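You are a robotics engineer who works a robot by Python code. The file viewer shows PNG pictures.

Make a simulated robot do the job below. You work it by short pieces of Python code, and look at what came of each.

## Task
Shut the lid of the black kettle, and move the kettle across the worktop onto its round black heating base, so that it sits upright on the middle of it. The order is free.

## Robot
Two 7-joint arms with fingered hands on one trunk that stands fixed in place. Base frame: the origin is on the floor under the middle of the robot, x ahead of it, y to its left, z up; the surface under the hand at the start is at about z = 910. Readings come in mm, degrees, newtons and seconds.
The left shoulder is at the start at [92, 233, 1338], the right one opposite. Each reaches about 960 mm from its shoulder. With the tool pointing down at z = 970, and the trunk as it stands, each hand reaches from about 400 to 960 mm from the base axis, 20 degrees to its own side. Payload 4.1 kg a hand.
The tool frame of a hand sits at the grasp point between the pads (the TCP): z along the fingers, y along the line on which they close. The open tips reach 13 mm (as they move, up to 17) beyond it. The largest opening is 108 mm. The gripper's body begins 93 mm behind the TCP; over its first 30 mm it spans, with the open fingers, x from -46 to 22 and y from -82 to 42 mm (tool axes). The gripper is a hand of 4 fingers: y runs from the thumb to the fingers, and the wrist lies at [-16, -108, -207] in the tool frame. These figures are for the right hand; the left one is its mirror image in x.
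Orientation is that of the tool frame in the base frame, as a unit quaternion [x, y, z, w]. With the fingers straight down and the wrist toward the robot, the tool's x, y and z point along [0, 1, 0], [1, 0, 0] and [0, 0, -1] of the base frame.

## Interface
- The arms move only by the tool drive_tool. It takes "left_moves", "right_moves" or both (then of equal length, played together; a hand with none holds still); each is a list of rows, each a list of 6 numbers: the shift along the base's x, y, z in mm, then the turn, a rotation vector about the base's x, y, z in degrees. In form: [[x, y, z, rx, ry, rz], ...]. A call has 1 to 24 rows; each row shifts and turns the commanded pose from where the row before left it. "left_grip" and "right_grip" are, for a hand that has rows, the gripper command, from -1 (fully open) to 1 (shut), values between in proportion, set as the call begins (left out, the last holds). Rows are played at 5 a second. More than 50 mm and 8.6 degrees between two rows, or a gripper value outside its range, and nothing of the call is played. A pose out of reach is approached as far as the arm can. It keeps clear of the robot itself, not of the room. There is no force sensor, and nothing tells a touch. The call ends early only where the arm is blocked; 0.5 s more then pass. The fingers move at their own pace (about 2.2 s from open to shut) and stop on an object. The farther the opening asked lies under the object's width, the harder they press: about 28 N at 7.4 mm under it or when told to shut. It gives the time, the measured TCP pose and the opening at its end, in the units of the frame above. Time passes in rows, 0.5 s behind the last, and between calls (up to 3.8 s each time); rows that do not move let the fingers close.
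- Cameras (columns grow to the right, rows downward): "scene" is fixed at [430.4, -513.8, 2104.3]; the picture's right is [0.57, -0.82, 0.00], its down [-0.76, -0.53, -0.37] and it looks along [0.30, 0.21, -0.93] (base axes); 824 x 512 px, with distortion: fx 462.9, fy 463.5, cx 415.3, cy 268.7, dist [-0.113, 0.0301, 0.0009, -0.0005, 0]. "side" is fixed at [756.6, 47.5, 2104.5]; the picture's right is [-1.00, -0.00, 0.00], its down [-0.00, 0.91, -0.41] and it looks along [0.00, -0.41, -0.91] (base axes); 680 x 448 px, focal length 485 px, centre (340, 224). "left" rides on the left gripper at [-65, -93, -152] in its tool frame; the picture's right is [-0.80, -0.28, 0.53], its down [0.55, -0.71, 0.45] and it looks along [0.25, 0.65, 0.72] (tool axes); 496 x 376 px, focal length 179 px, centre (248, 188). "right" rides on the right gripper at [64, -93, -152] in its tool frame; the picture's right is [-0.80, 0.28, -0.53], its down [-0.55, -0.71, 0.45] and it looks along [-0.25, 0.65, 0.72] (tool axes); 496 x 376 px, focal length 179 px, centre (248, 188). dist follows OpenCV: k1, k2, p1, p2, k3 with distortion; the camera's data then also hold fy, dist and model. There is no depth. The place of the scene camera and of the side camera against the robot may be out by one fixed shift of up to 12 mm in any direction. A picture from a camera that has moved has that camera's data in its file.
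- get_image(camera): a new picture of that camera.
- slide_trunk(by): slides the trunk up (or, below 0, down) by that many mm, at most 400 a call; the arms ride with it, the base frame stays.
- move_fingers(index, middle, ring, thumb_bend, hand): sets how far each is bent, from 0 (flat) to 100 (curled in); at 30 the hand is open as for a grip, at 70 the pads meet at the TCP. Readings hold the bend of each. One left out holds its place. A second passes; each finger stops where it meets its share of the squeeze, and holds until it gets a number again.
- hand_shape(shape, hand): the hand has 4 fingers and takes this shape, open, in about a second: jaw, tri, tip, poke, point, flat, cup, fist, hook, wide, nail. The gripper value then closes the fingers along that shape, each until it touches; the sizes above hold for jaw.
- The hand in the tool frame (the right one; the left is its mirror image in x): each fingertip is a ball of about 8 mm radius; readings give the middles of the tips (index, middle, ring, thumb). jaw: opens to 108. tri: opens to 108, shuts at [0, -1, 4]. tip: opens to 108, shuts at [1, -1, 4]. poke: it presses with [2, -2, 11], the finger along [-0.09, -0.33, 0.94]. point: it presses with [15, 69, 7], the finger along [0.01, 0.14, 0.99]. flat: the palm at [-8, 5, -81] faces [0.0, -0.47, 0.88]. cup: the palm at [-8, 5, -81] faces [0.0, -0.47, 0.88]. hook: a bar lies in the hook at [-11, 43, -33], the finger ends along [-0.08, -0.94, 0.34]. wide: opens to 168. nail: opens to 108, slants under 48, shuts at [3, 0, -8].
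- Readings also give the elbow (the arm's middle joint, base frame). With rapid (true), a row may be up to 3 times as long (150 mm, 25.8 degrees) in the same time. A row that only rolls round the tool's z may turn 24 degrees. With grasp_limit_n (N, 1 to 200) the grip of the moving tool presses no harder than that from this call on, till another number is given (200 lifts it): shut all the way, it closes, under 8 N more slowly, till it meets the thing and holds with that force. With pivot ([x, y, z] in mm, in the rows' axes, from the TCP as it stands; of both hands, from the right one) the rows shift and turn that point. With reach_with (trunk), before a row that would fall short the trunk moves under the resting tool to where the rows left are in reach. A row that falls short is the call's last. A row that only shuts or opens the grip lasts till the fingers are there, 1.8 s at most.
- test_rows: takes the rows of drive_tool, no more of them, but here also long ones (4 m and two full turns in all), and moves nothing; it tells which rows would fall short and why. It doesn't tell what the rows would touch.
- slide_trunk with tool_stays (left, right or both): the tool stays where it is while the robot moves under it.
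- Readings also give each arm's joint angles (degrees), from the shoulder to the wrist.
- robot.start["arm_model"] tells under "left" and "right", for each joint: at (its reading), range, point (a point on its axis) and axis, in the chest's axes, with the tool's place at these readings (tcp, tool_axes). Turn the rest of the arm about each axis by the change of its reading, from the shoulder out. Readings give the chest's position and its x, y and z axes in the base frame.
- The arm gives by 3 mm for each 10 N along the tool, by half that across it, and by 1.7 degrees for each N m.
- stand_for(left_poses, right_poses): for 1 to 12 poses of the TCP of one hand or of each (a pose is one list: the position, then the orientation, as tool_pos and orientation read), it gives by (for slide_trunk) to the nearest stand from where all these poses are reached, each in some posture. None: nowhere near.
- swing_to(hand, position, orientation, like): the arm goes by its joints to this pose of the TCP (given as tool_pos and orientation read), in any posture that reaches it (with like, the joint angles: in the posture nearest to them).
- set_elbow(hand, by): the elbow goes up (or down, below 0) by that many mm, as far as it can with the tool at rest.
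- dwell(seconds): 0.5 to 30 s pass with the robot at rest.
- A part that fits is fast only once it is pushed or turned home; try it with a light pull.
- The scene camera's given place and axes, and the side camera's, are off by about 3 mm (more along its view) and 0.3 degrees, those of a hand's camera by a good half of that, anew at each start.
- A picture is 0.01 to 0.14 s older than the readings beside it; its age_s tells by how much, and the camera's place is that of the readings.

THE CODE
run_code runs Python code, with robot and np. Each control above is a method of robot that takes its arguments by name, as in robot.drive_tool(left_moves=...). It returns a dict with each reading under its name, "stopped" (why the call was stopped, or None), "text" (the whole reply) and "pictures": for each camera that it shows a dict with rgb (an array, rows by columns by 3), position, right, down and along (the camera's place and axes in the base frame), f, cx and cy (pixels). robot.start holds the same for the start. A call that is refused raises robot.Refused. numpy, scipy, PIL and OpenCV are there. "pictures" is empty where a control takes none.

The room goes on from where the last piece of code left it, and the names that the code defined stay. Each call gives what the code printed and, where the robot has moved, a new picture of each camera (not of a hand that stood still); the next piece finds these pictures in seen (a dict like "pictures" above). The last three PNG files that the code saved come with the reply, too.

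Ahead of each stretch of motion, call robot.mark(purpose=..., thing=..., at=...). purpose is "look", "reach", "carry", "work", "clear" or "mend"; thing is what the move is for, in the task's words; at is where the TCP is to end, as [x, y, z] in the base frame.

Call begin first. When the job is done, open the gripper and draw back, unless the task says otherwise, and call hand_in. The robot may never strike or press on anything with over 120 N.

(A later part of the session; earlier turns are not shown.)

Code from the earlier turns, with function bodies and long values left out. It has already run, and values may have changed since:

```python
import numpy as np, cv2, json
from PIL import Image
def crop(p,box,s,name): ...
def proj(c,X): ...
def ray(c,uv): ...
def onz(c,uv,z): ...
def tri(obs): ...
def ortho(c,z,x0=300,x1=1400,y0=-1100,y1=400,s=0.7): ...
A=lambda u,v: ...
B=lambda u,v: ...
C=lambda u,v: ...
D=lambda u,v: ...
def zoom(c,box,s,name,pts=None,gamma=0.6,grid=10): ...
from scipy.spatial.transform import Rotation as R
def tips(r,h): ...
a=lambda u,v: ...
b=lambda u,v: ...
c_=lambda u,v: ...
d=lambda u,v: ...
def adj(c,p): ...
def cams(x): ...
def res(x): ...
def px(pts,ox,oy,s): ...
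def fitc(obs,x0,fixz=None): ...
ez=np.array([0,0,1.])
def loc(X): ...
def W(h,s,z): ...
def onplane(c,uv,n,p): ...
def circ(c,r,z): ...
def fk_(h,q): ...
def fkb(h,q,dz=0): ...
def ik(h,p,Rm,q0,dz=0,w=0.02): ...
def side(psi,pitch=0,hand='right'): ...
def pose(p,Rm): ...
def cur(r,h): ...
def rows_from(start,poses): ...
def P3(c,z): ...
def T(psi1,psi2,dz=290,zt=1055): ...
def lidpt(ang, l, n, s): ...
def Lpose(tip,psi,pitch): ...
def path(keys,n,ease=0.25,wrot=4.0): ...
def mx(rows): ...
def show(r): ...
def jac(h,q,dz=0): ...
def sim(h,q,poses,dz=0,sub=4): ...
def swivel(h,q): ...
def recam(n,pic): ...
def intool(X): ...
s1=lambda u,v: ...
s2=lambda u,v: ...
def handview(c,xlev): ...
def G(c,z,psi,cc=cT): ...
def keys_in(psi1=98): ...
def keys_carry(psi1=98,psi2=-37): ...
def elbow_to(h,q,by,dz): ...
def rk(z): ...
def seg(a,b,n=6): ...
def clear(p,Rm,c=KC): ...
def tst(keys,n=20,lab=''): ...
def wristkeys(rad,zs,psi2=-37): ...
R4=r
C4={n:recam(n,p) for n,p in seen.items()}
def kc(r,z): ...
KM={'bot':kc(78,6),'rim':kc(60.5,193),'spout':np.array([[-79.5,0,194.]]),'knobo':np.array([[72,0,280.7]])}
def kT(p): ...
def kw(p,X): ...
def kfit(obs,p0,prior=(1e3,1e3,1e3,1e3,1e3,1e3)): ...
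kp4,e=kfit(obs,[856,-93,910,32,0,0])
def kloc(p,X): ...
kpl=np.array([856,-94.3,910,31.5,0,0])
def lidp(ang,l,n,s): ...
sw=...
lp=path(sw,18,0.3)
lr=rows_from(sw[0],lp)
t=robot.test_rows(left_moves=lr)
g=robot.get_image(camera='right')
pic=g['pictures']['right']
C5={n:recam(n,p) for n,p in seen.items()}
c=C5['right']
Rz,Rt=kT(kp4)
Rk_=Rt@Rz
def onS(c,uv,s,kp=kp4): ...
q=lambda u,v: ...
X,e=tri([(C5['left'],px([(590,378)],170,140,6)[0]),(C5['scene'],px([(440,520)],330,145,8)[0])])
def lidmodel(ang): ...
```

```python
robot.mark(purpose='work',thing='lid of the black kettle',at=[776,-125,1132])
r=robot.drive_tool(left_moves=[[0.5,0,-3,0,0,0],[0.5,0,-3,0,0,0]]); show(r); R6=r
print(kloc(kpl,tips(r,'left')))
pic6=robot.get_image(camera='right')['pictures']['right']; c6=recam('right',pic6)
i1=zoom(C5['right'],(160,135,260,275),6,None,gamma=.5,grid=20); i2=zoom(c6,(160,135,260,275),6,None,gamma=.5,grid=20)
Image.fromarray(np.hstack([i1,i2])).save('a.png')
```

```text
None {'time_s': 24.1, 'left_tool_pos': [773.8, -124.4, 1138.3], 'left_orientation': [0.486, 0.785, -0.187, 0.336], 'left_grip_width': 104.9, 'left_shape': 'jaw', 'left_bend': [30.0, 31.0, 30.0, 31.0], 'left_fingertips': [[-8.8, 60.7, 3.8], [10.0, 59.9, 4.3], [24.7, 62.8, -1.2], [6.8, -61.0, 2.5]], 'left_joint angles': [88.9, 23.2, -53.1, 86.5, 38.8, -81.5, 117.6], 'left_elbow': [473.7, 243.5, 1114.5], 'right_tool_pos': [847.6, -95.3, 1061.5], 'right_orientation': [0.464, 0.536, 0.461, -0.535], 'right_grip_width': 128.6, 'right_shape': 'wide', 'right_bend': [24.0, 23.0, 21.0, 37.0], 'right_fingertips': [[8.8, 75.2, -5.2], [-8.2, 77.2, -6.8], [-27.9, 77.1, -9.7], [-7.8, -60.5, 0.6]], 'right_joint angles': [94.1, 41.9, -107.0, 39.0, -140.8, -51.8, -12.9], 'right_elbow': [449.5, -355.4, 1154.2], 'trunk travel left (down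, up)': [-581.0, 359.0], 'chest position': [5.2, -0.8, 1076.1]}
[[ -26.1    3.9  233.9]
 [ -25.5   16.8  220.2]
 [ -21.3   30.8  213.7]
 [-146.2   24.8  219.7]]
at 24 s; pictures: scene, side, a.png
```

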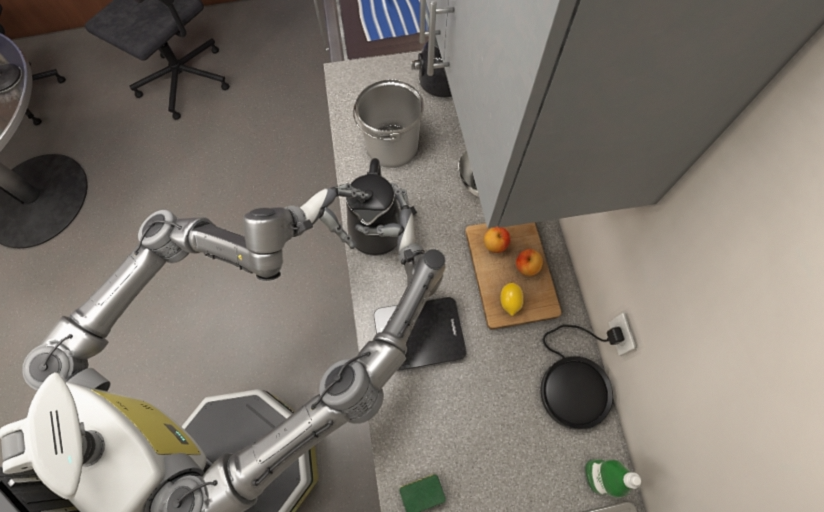

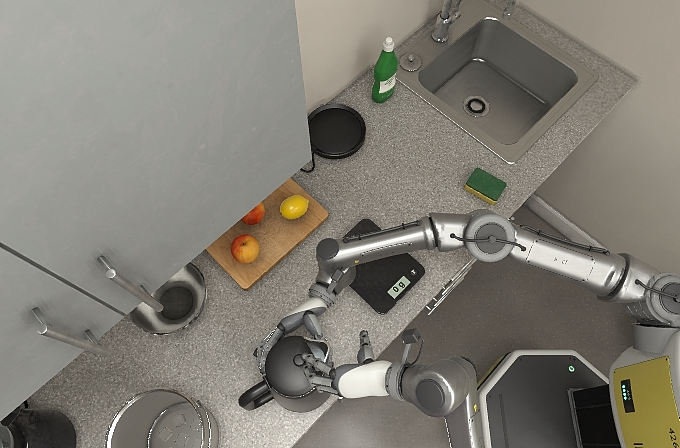

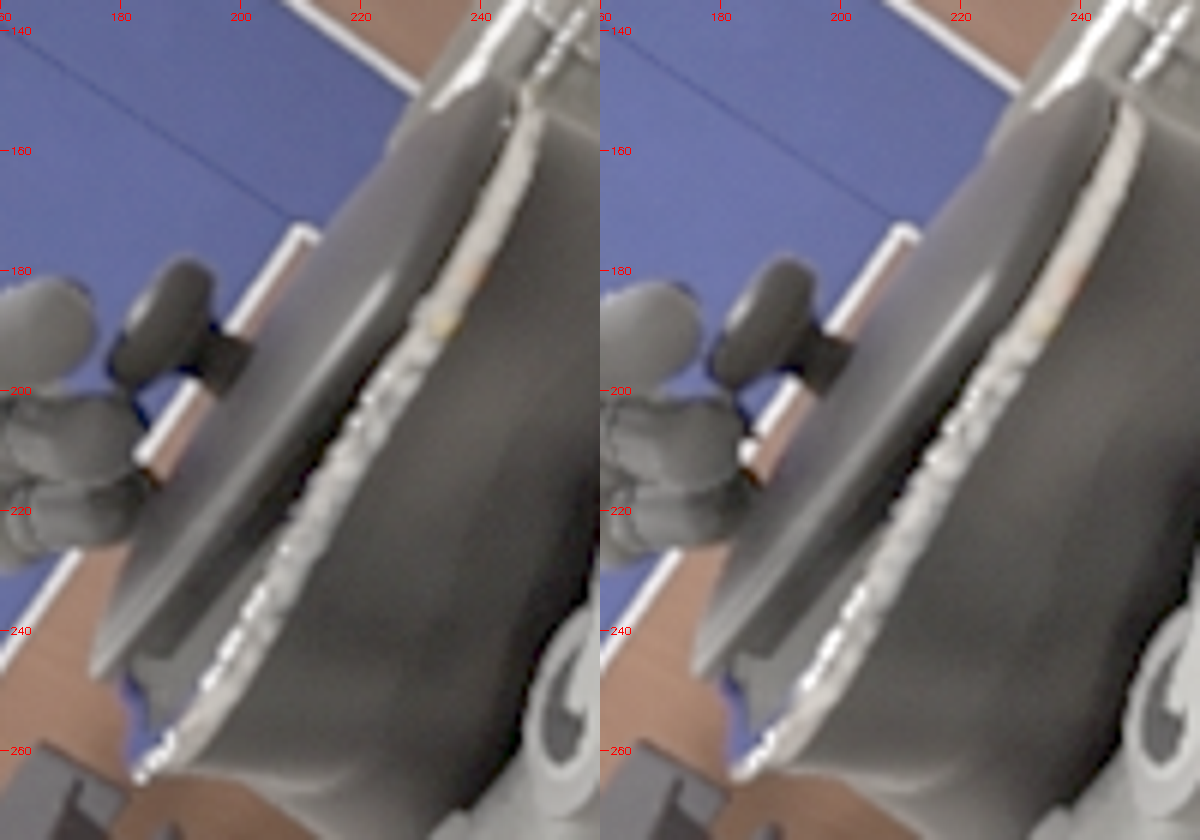

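```python
def avgpic(n,k=8):
    ps=[robot.get_image(camera=n)['pictures'][n] for i in range(k)]
    c=recam(n,ps[-1]); c['rgb']=np.mean([p['rgb'].astype(np.float32) for p in ps],0).astype(np.float32); return c
def virt(c,target,f,w,h,gamma=.5,up=ez):
    al=np.asarray(target)-c['position']; al/=np.linalg.norm(al); rt=np.cross(al,up); rt/=np.linalg.norm(rt); dn=np.cross(al,rt)
    u,v=np.meshgrid(np.arange(w)+.5-w/2,np.arange(h)+.5-h/2)
    X=c['position']+100*(al+u.reshape(-1,1)/f*rt+v.reshape(-1,1)/f*dn)
    uv=proj(c,X).reshape(h,w,2).astype(np.float32)
    im=cv2.remap(c['rgb'].astype(np.float32),uv[...,0]-.5,uv[...,1]-.5,cv2.INTER_LANCZOS4)
    im=((np.clip(im,0,255)/255)**gamma*255).astype(np.uint8)
    return dict(position=c['position'],right=rt,down=dn,along=al,f=f,cx=w/2,cy=h/2,rgb=im)
c6=avgpic('right')
tg=kw(kp4,np.array([[0,0,192.]]))[0]
v6=virt(c6,tg,1300,1300,560); Image.fromarray(v6['rgb']).save('a.png')
v4=virt(C4['right'],tg+[0,0,40],1100,1200,1100); Image.fromarray(v4['rgb']).save('b.png')
l6=avgpic('left'); vl=virt(l6,tg,1600,1100,800); Image.fromarray(vl['rgb']).save('c.png')
print(kloc(kp4,c6['position']),kloc(kp4,l6['position']))
p,Rm=cur(R6,'left'); print(np.degrees(R.from_matrix(Rm@sw[-1][1].T).as_rotvec()))
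```

```text
[-151.8 -105.7  213.4] [-181.5   80.8  378.2]
[ 0.7 -1.8  0.3]
at 24 s; pictures: a.png, b.png, c.png
```

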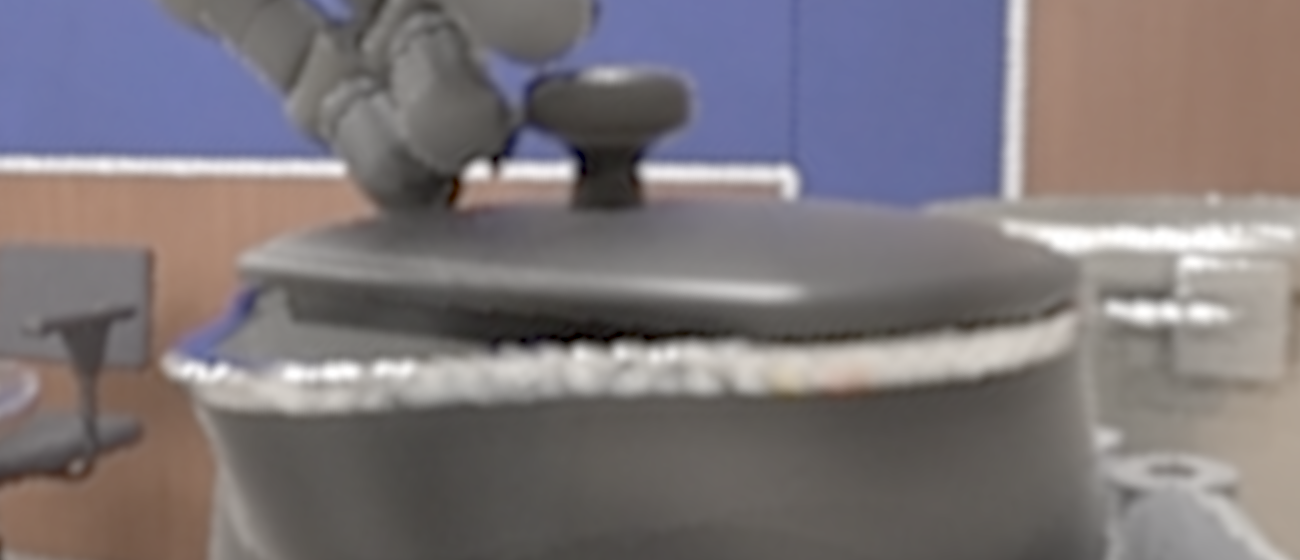

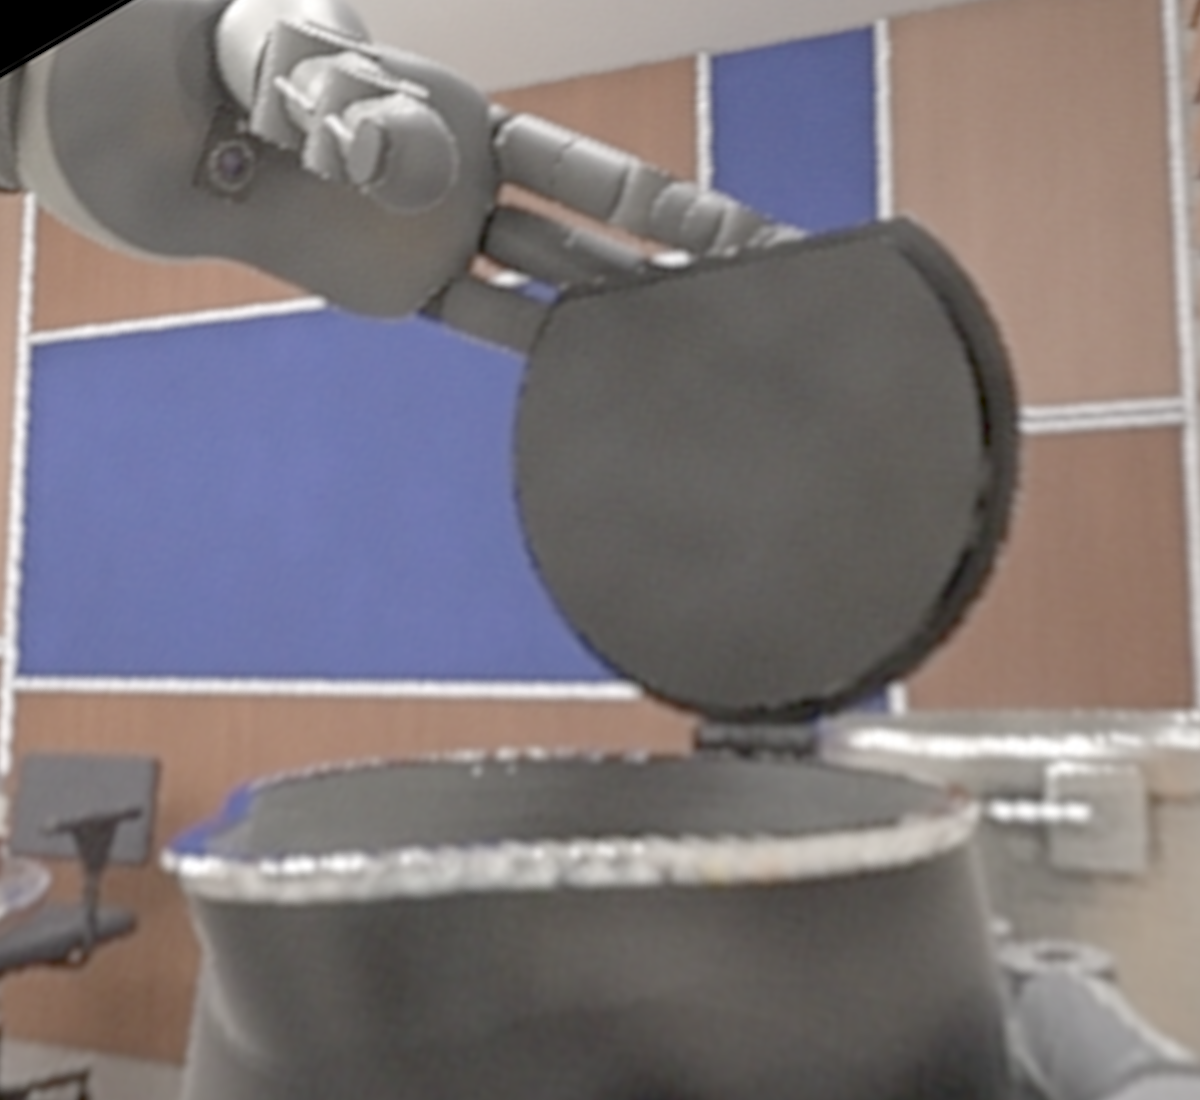

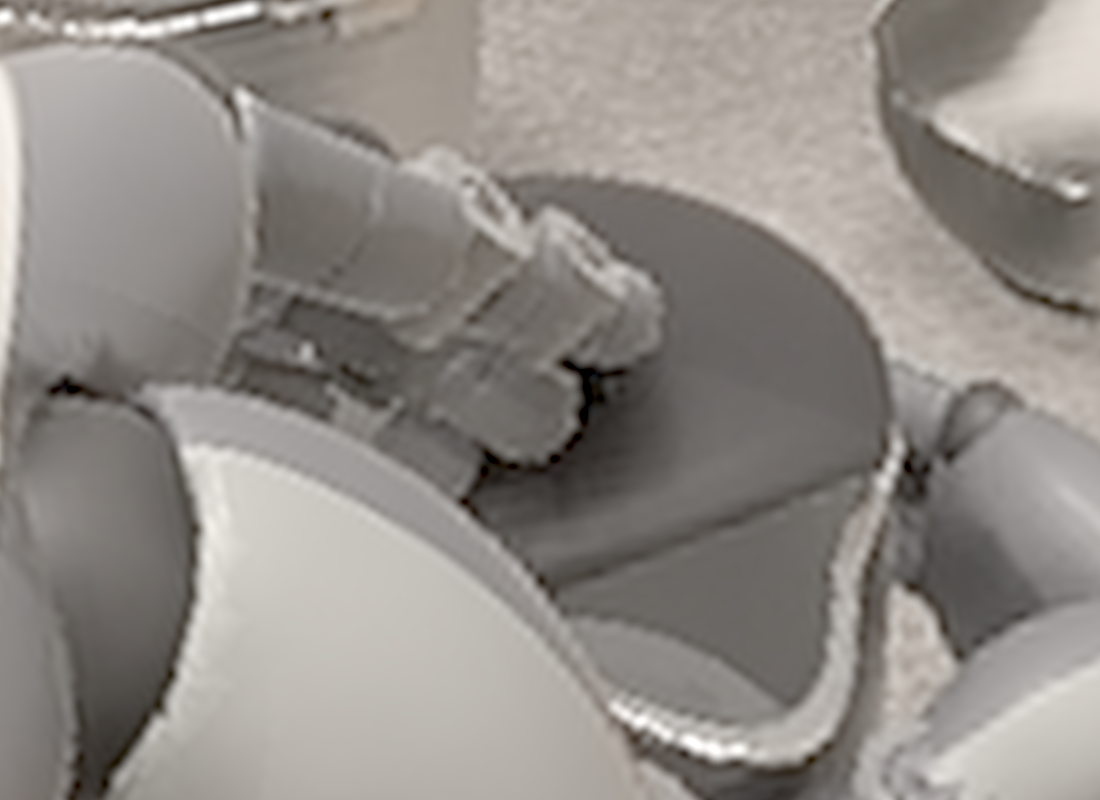

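```python
pL,RL=cur(R6,'left')
lk=[(pL,RL),(pL+np.array([-10,14,38]),RL),(np.array([690,70,1235.]),side(-55,35,'left'))]
lr=rows_from(lk[0],path(lk,11,0.3)); print(mx(lr))
robot.mark(purpose='clear',thing='lid of the black kettle',at=[690,70,1230])
r=robot.drive_tool(left_moves=lr); R7=r; print(r['stopped'],r['left_tool_pos'])
c7=avgpic('right',4)
v7=virt(c7,tg,1300,1300,420)
# compare the knob region with the pressed state
a6=v6['rgb'][70:490].astype(float); a7=v7['rgb'].astype(float)
d=np.abs(a6[140:330,700:1050]-a7[140:330,700:1050]).mean(); print('lid diff',d)
if d<15:
    robot.mark(purpose='carry',thing='black kettle',at=[850,-96,1086])
    r=robot.drive_tool(right_moves=[[0,0,z,0,0,0] for z in (2,4,6,7,6)]); show(r); R8=r
    c8=avgpic('right',4); v8=virt(c8,tg+[0,0,25],1300,1300,420)
    Image.fromarray(np.vstack([v7['rgb'],v8['rgb']])).save('a.png')
else: Image.fromarray(v7['rgb']).save('a.png')
```

```text
(np.float64(32.6), np.float64(1.7))
None [692.2, 70.7, 1227.7]
lid diff 14.917448621553884
None {'time_s': 29.1, 'left_tool_pos': [694.1, 71.0, 1227.5], 'left_orientation': [0.407, 0.789, -0.228, 0.401], 'left_grip_width': 105.5, 'left_shape': 'jaw', 'left_bend': [30.0, 30.0, 30.0, 31.0], 'left_fingertips': [[-8.8, 60.7, 3.8], [9.3, 62.1, 4.5], [27.8, 61.6, 0.4], [6.8, -61.0, 2.5]], 'left_joint angles': [80.1, 45.8, -34.3, 115.6, 47.9, -94.6, 124.4], 'left_elbow': [434.9, 404.4, 1111.4], 'right_tool_pos': [848.6, -93.4, 1084.4], 'right_orientation': [-0.465, -0.534, -0.462, 0.534], 'right_grip_width': 125.9, 'right_shape': 'wide', 'right_bend': [27.0, 25.0, 24.0, 35.0], 'right_fingertips': [[8.6, 70.1, -2.2], [-8.6, 72.1, -4.7], [-26.9, 72.5, -5.5], [-5.9, -54.8, 1.6]], 'right_joint angles': [96.8, 43.4, -107.7, 41.1, -140.8, -50.3, -11.4], 'right_elbow': [446.5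, -357.4, 1171.5], 'trunk travel left (down, up)': [-581.0, 359.0], 'chest position': [7.5, -0.1, 1074.6]}
at 29 s; pictures: scene, right, left, side, a.png
```

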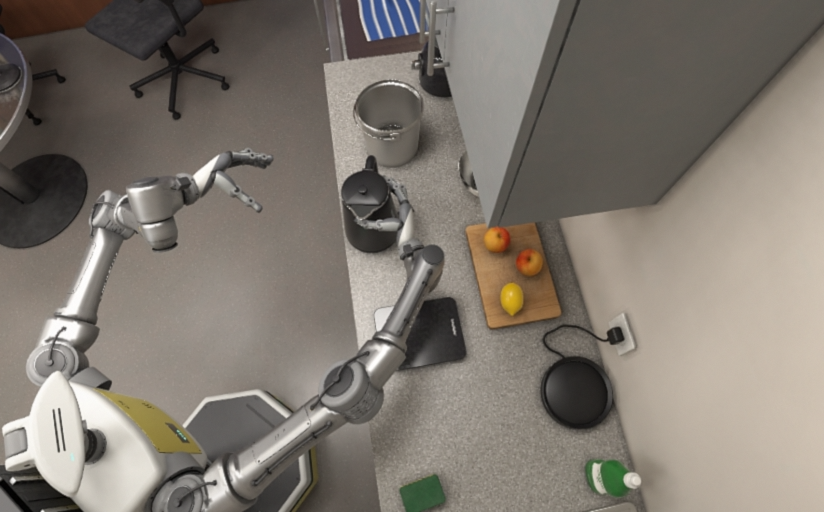

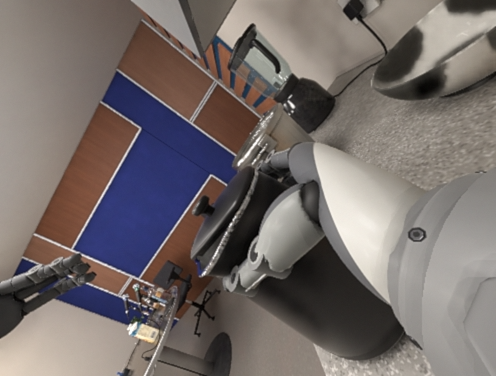

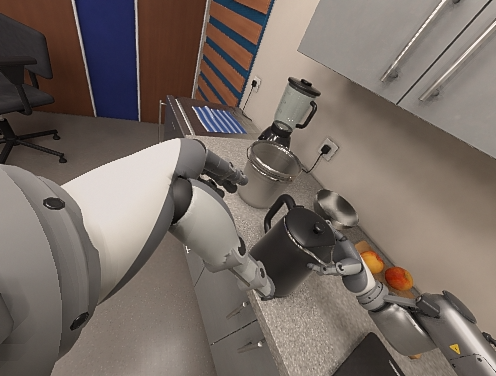

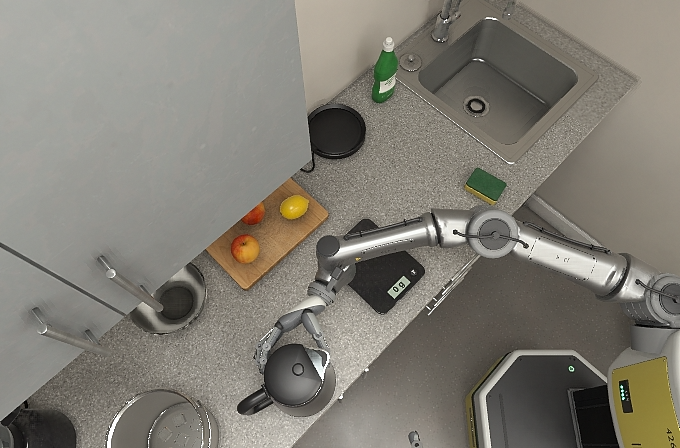

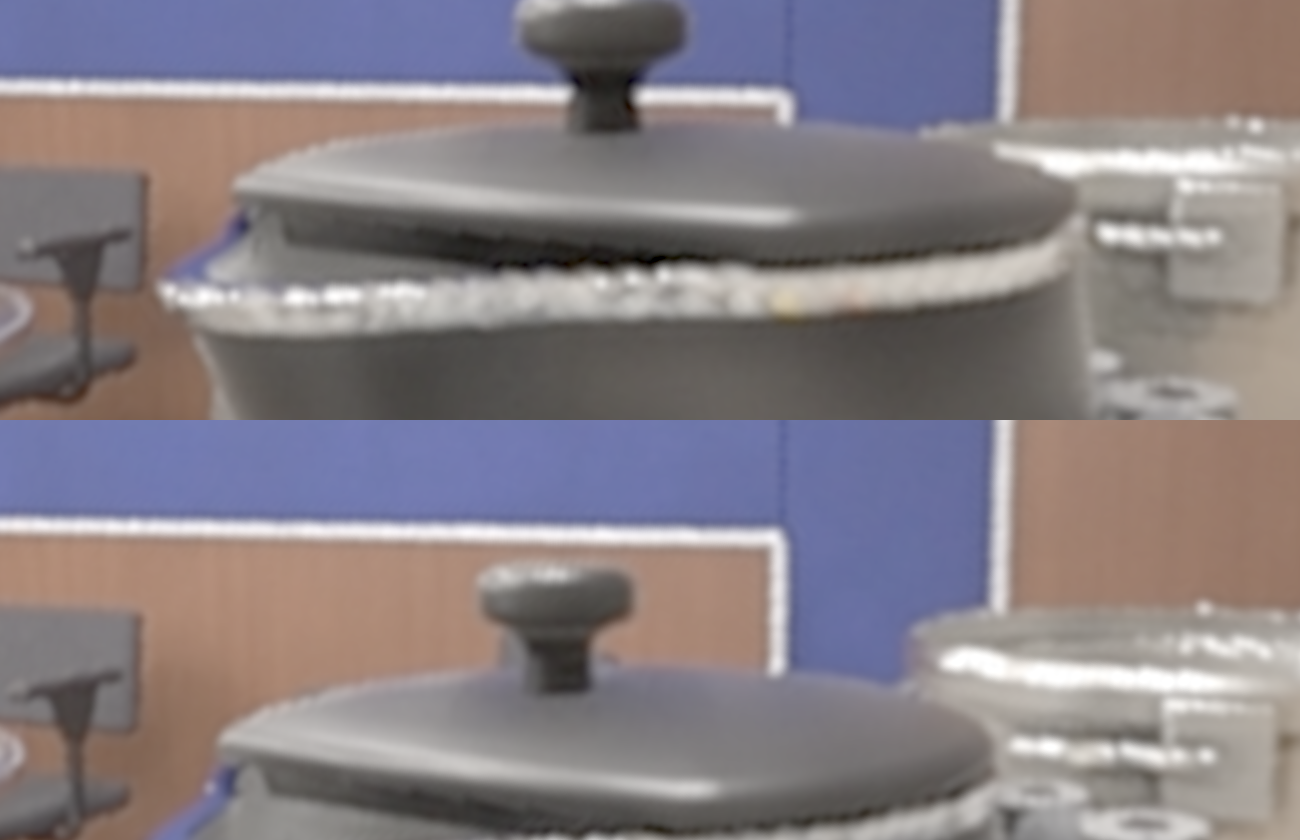

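```python
C8={n:recam(n,p) for n,p in seen.items()}
tr8=tips(R8,'right')
def kov(kp): return [(kw(kp,KM['bot'][::6]),(255,0,0)),(kw(kp,KM['rim'][::6]),(0,255,0))]
zoom(C8['side'],(225,295,355,430),7,'a.png',kov(kp4)+[(tr8,(255,0,255))],gamma=.6)
zoom(C8['scene'],(325,145,435,265),8,'b.png',kov(kp4)+[(tr8,(255,0,255))],gamma=.6)
zoom(C8['left'],(235,180,385,320),7,'c.png',kov(kp4)+[(tr8,(255,0,255))],gamma=.6);
```

```text
at 29 s; pictures: a.png, b.png, c.png
```

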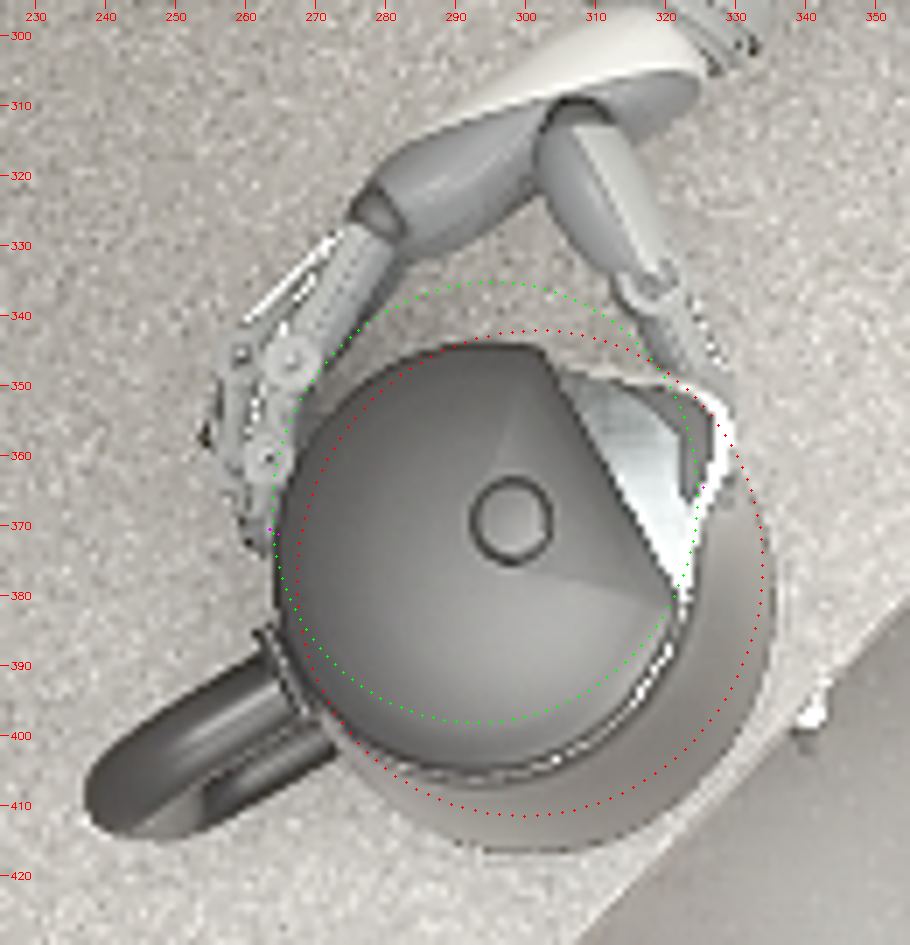

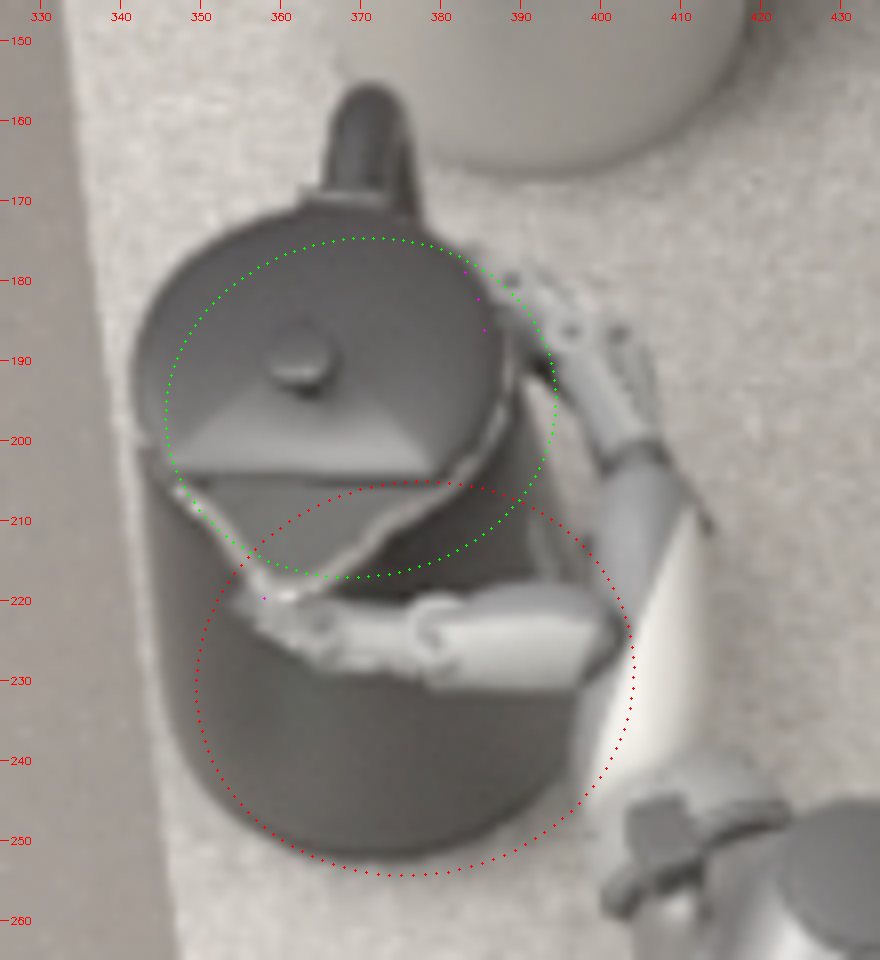

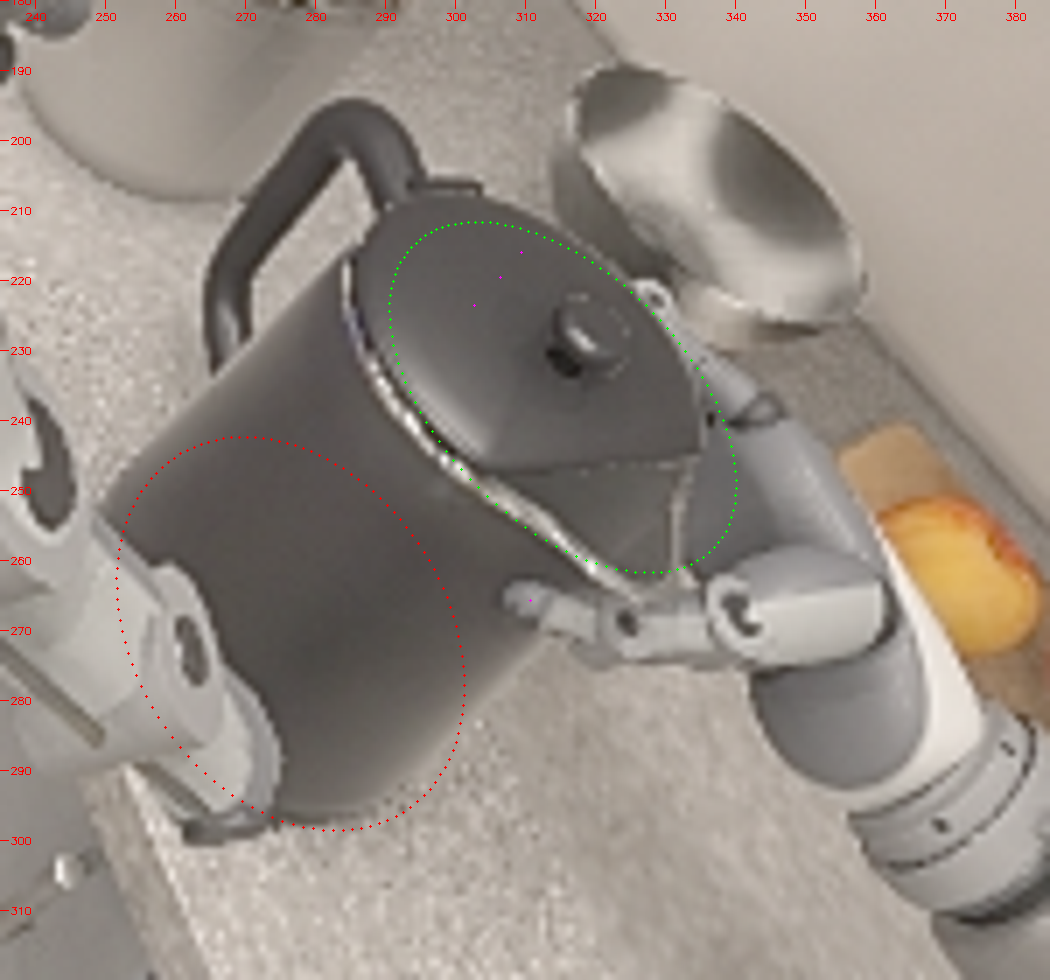

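```python
KM['knob']=np.array([[-8,0,222.]]); KM['rim']=kc(60.5,192); KM['spout']=np.array([[-79.5,0,193.]])
obs=[(C8['side'],'bot',px([(400,815),(470,847),(540,855),(630,835),(710,775),(760,690),(777,600)],225,295,7)),
(C8['side'],'rim',px([(400,775),(480,787),(570,765),(650,695)],225,295,7)),
(C8['side'],'spout',px([(725,402)],225,295,7)),
(C8['scene'],'bot',px([(175,745),(230,815),(300,850),(390,860),(470,842),(540,795)],325,145,8)),
(C8['scene'],'spout',px([(283,600)],325,145,8)),
(C8['scene'],'rim',px([(132,420),(518,380)],325,145,8)),
(C8['left'],'bot',px([(290,820),(340,825),(400,803),(445,755)],235,180,7)),
(C8['left'],'rim',px([(340,280),(350,345),(385,410),(430,460)],235,180,7)),
(C8['right'],'bot',[np.array(x,float) for x in[(340,358),(360,359),(385,352)]][:0]),
]
kp8,e=kfit(obs,[856,-82,912,30,0,0]); print(kp8,e)
X,e=tri([(C8['side'],px([(512,520)],225,295,7)[0]),(C8['scene'],px([(300,352)],325,145,8)[0]),(C8['left'],px([(590,328)],235,180,7)[0])]); print('knob',X,kloc(kp8,X),e)
p,Rm=cur(R8,'right'); print('axis in tool',Rm.T@(kw(kp8,np.array([[0,0,170.]]))[0]-p)); print(kloc(kp8,tr8))
zoom(C8['right'],(170,130,420,376),4,'a.png',kov(kp8)+[(tr8,(255,0,255))],gamma=.5,grid=20)
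zoom(C8['left'],(235,180,385,320),7,'b.png',kov(kp8)+[(tr8,(255,0,255))],gamma=.6)
for uv in px([(590,925),(900,610)],225,295,7): X=onz(C8['side'],uv,910); print('edge',X,X[0]-X[1])
# handle outline in the kettle's plane
for uv in px([(410,170),(385,115),(345,98),(305,120),(255,190),(210,260),(203,310),(215,370),(385,215),(350,160),(300,220),(255,275),(250,330)],235,180,7): print(onS(C8['left'],uv,0,kp8))
```

```text
[853.1 -84.  914.4  31.4  -2.3   0.7] 0.499316204766466
knob [ 845.3  -81.4 1137.4] [-12.    0.2 222.8] [array([-0.4,  0.8]), array([0. , 0.1]), array([0.6, 0.4])]
axis in tool [-0.1  8.6 15. ]
[[ 49.4 -40.3 178.9]
 [ 50.7 -43.  161.7]
 [ 51.2 -43.4 143.4]
 [-63.4  13.  162.9]]
edge [835.2  15.3 910. ] 819.9399596367743
edge [733.8 -82.4 910. ] 816.2487838530976
[ 78.3   0.  188.2]
[103.1   0.  190.1]
[125.2   0.  175.9]
[137.2  -0.  150. ]
[139.8   0.  102.3]
[139.9   0.   52. ]
[126.    0.   32.7]
[98.8  0.  25.7]
[ 75.   -0.  166.7]
[104.5   0.  163.1]
[108.2   0.  121.7]
[111.5  -0.   79.7]
[95.7 -0.  61.9]
at 29 s; pictures: a.png, b.png
```

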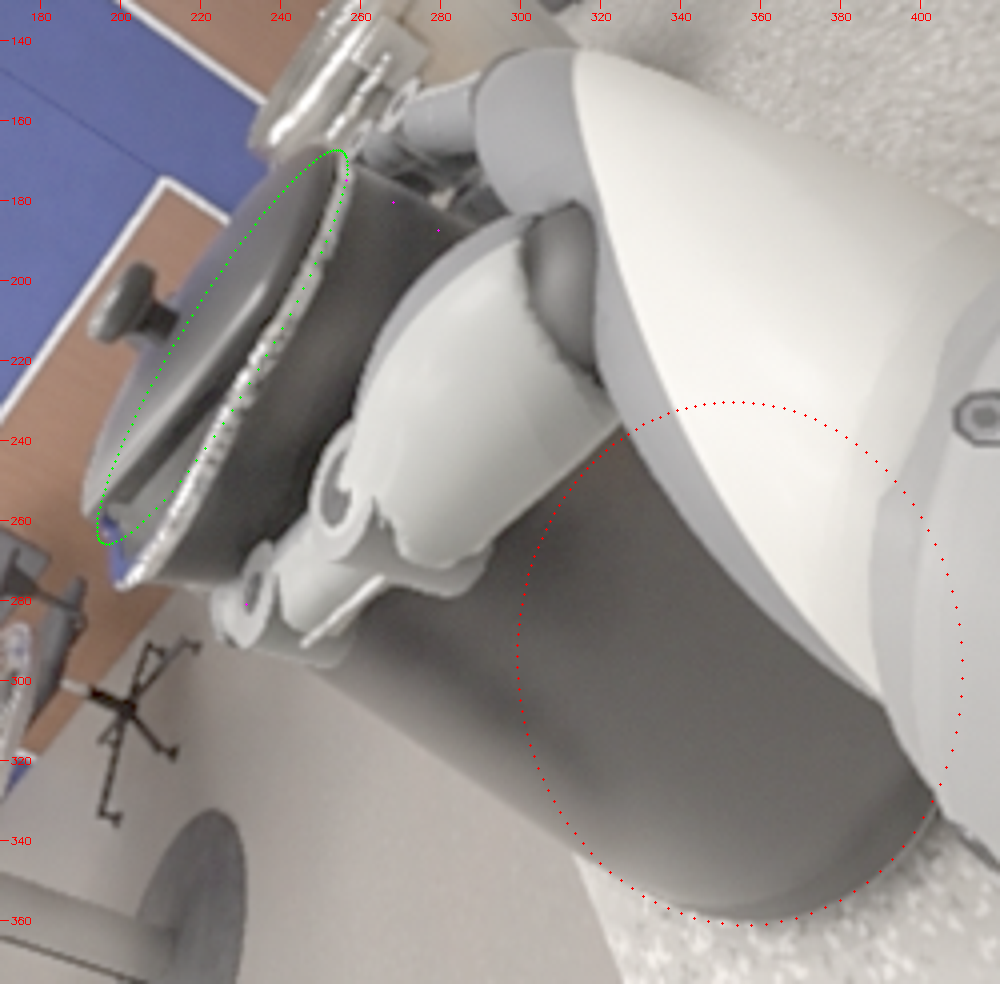

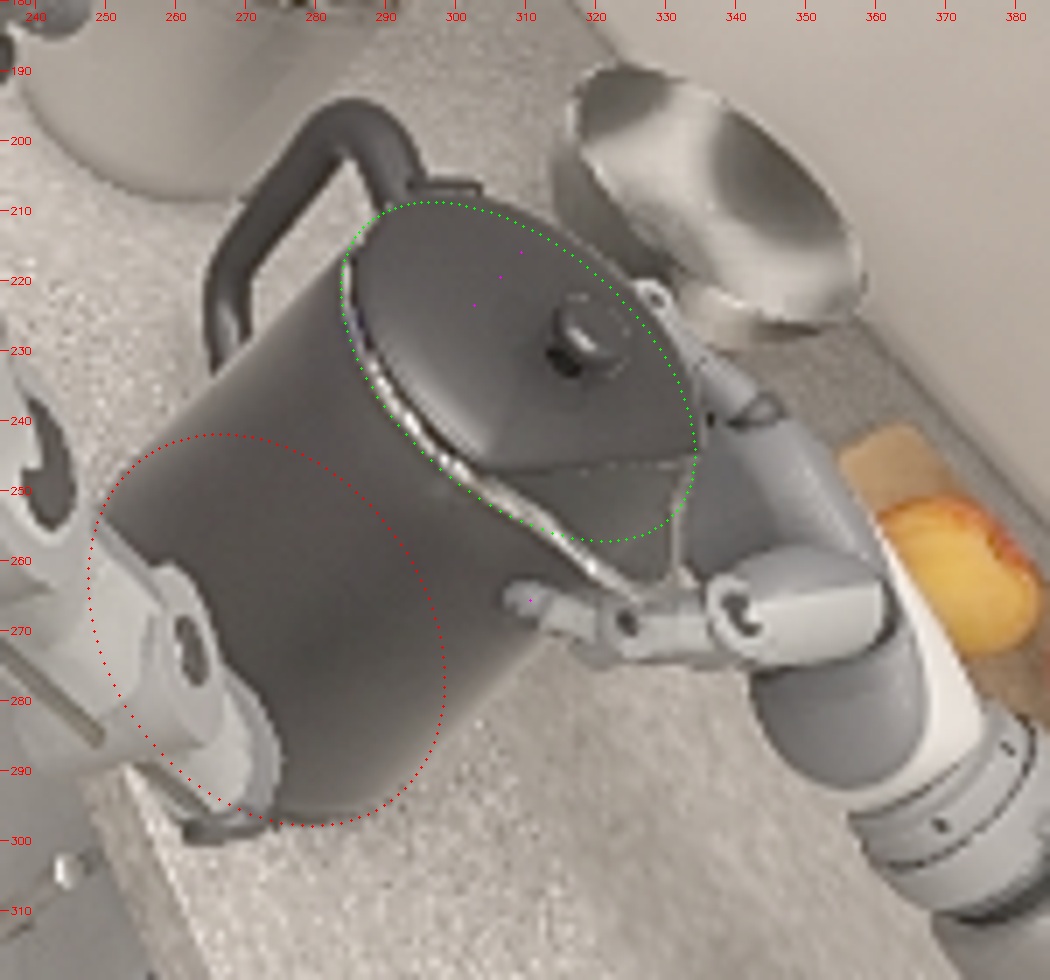

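```python
K8=np.array([853.,-84.])
robot.mark(purpose='mend',thing='black kettle',at=G(K8,1054,98,[0,8,-3])[0].tolist())
r=robot.drive_tool(right_moves=[[0,-1,-3,0,0,0],[0,-2,-3,0,0,0]]); print(r['right_tool_pos'],r['right_fingertips'])
gp=G(K8,1054,98,[0,8,-2])
st=cur(r,'right')
rr=[[0,0,-1,0,0,0]]+rows_from((st[0]+[0,0,-1],st[1]),path([(st[0]+[0,0,-1],st[1]),gp],5,0.3))
r=robot.drive_tool(right_moves=rr,right_grip=-1); show(r); R9=r; print(gp[0])
```

```text
[848.7, -97.7, 1081.8] [[8.7, 68.6, -2.2], [-9.0, 70.8, -4.2], [-27.5, 71.4, -3.9], [-7.4, -55.6, 1.6]]
None {'time_s': 33.8, 'left_tool_pos': [693.4, 69.7, 1228.2], 'left_orientation': [0.407, 0.789, -0.228, 0.401], 'left_grip_width': 105.5, 'left_shape': 'jaw', 'left_bend': [30.0, 30.0, 30.0, 31.0], 'left_fingertips': [[-8.8, 60.7, 3.8], [9.3, 62.1, 4.5], [27.8, 61.6, 0.4], [6.8, -61.0, 2.5]], 'left_joint angles': [80.0, 45.8, -34.3, 115.5, 47.8, -94.5, 124.3], 'left_elbow': [434.3, 402.2, 1109.0], 'right_tool_pos': [842.9, -82.8, 1053.2], 'right_orientation': [-0.463, -0.534, -0.463, 0.535], 'right_grip_width': 167.7, 'right_shape': 'wide', 'right_bend': [12.0, 14.0, 10.0, 0.0], 'right_fingertips': [[7.5, 91.3, -19.3], [-9.7, 92.8, -19.0], [-27.6, 91.6, -22.7], [-10.1, -89.7, -15.5]], 'right_joint angles': [94.0, 42.4, -106.4, 42.1, -139.7, -49.4, -15.3], 'right_elbow': [451.7, -355.8, 1153.6], 'trunk travel left (down, up)': [-581.0, 359.0], 'chest position': [6.7, -1.0, 1074.6]}
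[ 844.8  -83.1 1054. ]
at 34 s; pictures: scene, right, side
```

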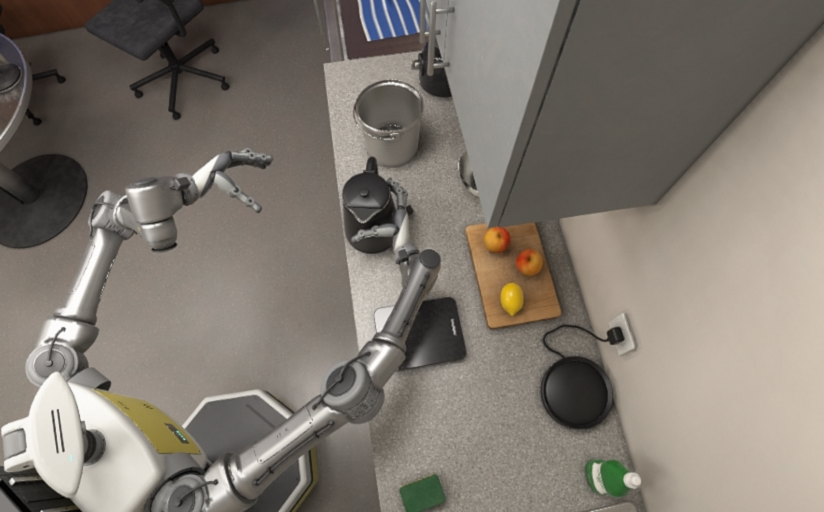

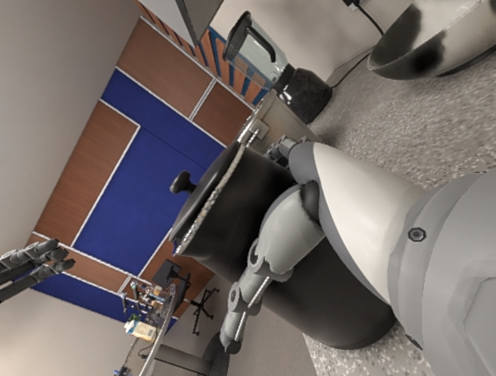

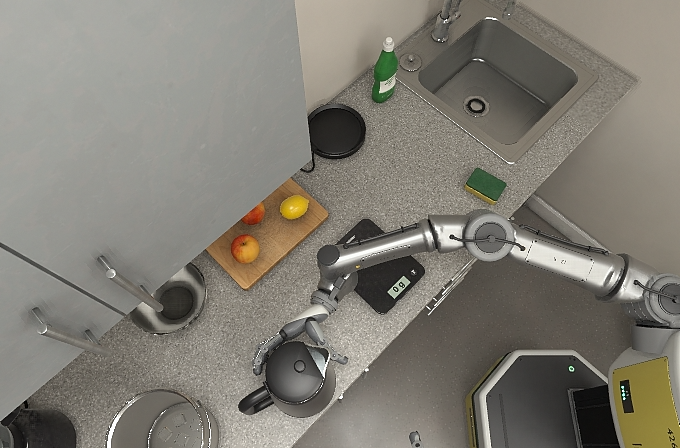

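```python
KM['knob']=np.array([[-12,0,222.8]])
hl=np.array([(62,177),(100,177),(117,168),(124,145),(126,100),(126,60),(118,42),(100,37),(75,37)],float)
KM['handle']=np.array([[np.interp(t,range(len(hl)),hl[:,0]),0,np.interp(t,range(len(hl)),hl[:,1])] for t in np.linspace(0,len(hl)-1,40)])
def kov(kp): return [(kw(kp,KM['bot'][::6]),(255,0,0)),(kw(kp,KM['rim'][::6]),(0,255,0)),(kw(kp,np.vstack([KM['knob'],KM['spout'],KM['handle']])),(0,255,255))]
def around(c,kp,half,s,name,extra=[],gamma=.6):
    u,v=proj(c,kw(kp,np.array([[10,0,110.]])))[0]; H,Wd=c['rgb'].shape[:2]
    box=(int(max(0,u-half)),int(max(0,v-half)),int(min(Wd,u+half)),int(min(H,v+half))); print(name,box,s)
    zoom(c,box,s,name,kov(kp)+extra,gamma=gamma,grid=10 if s>5 else 20); return box
C9={n:recam(n,p) for n,p in seen.items()}; C9['left']=recam('left',robot.get_image(camera='left')['pictures']['left'])
kp9=np.array([853,-84,911,31.4,0,0.])
around(C9['side'],kp9,62,7,'a.png');around(C9['scene'],kp9,58,8,'b.png');around(C9['left'],kp9,65,7,'c.png');
```

```text
a.png (232, 316, 356, 440) 7
b.png (311, 149, 427, 265) 8
c.png (225, 181, 355, 311) 7
at 34 s; pictures: a.png, b.png, c.png
```

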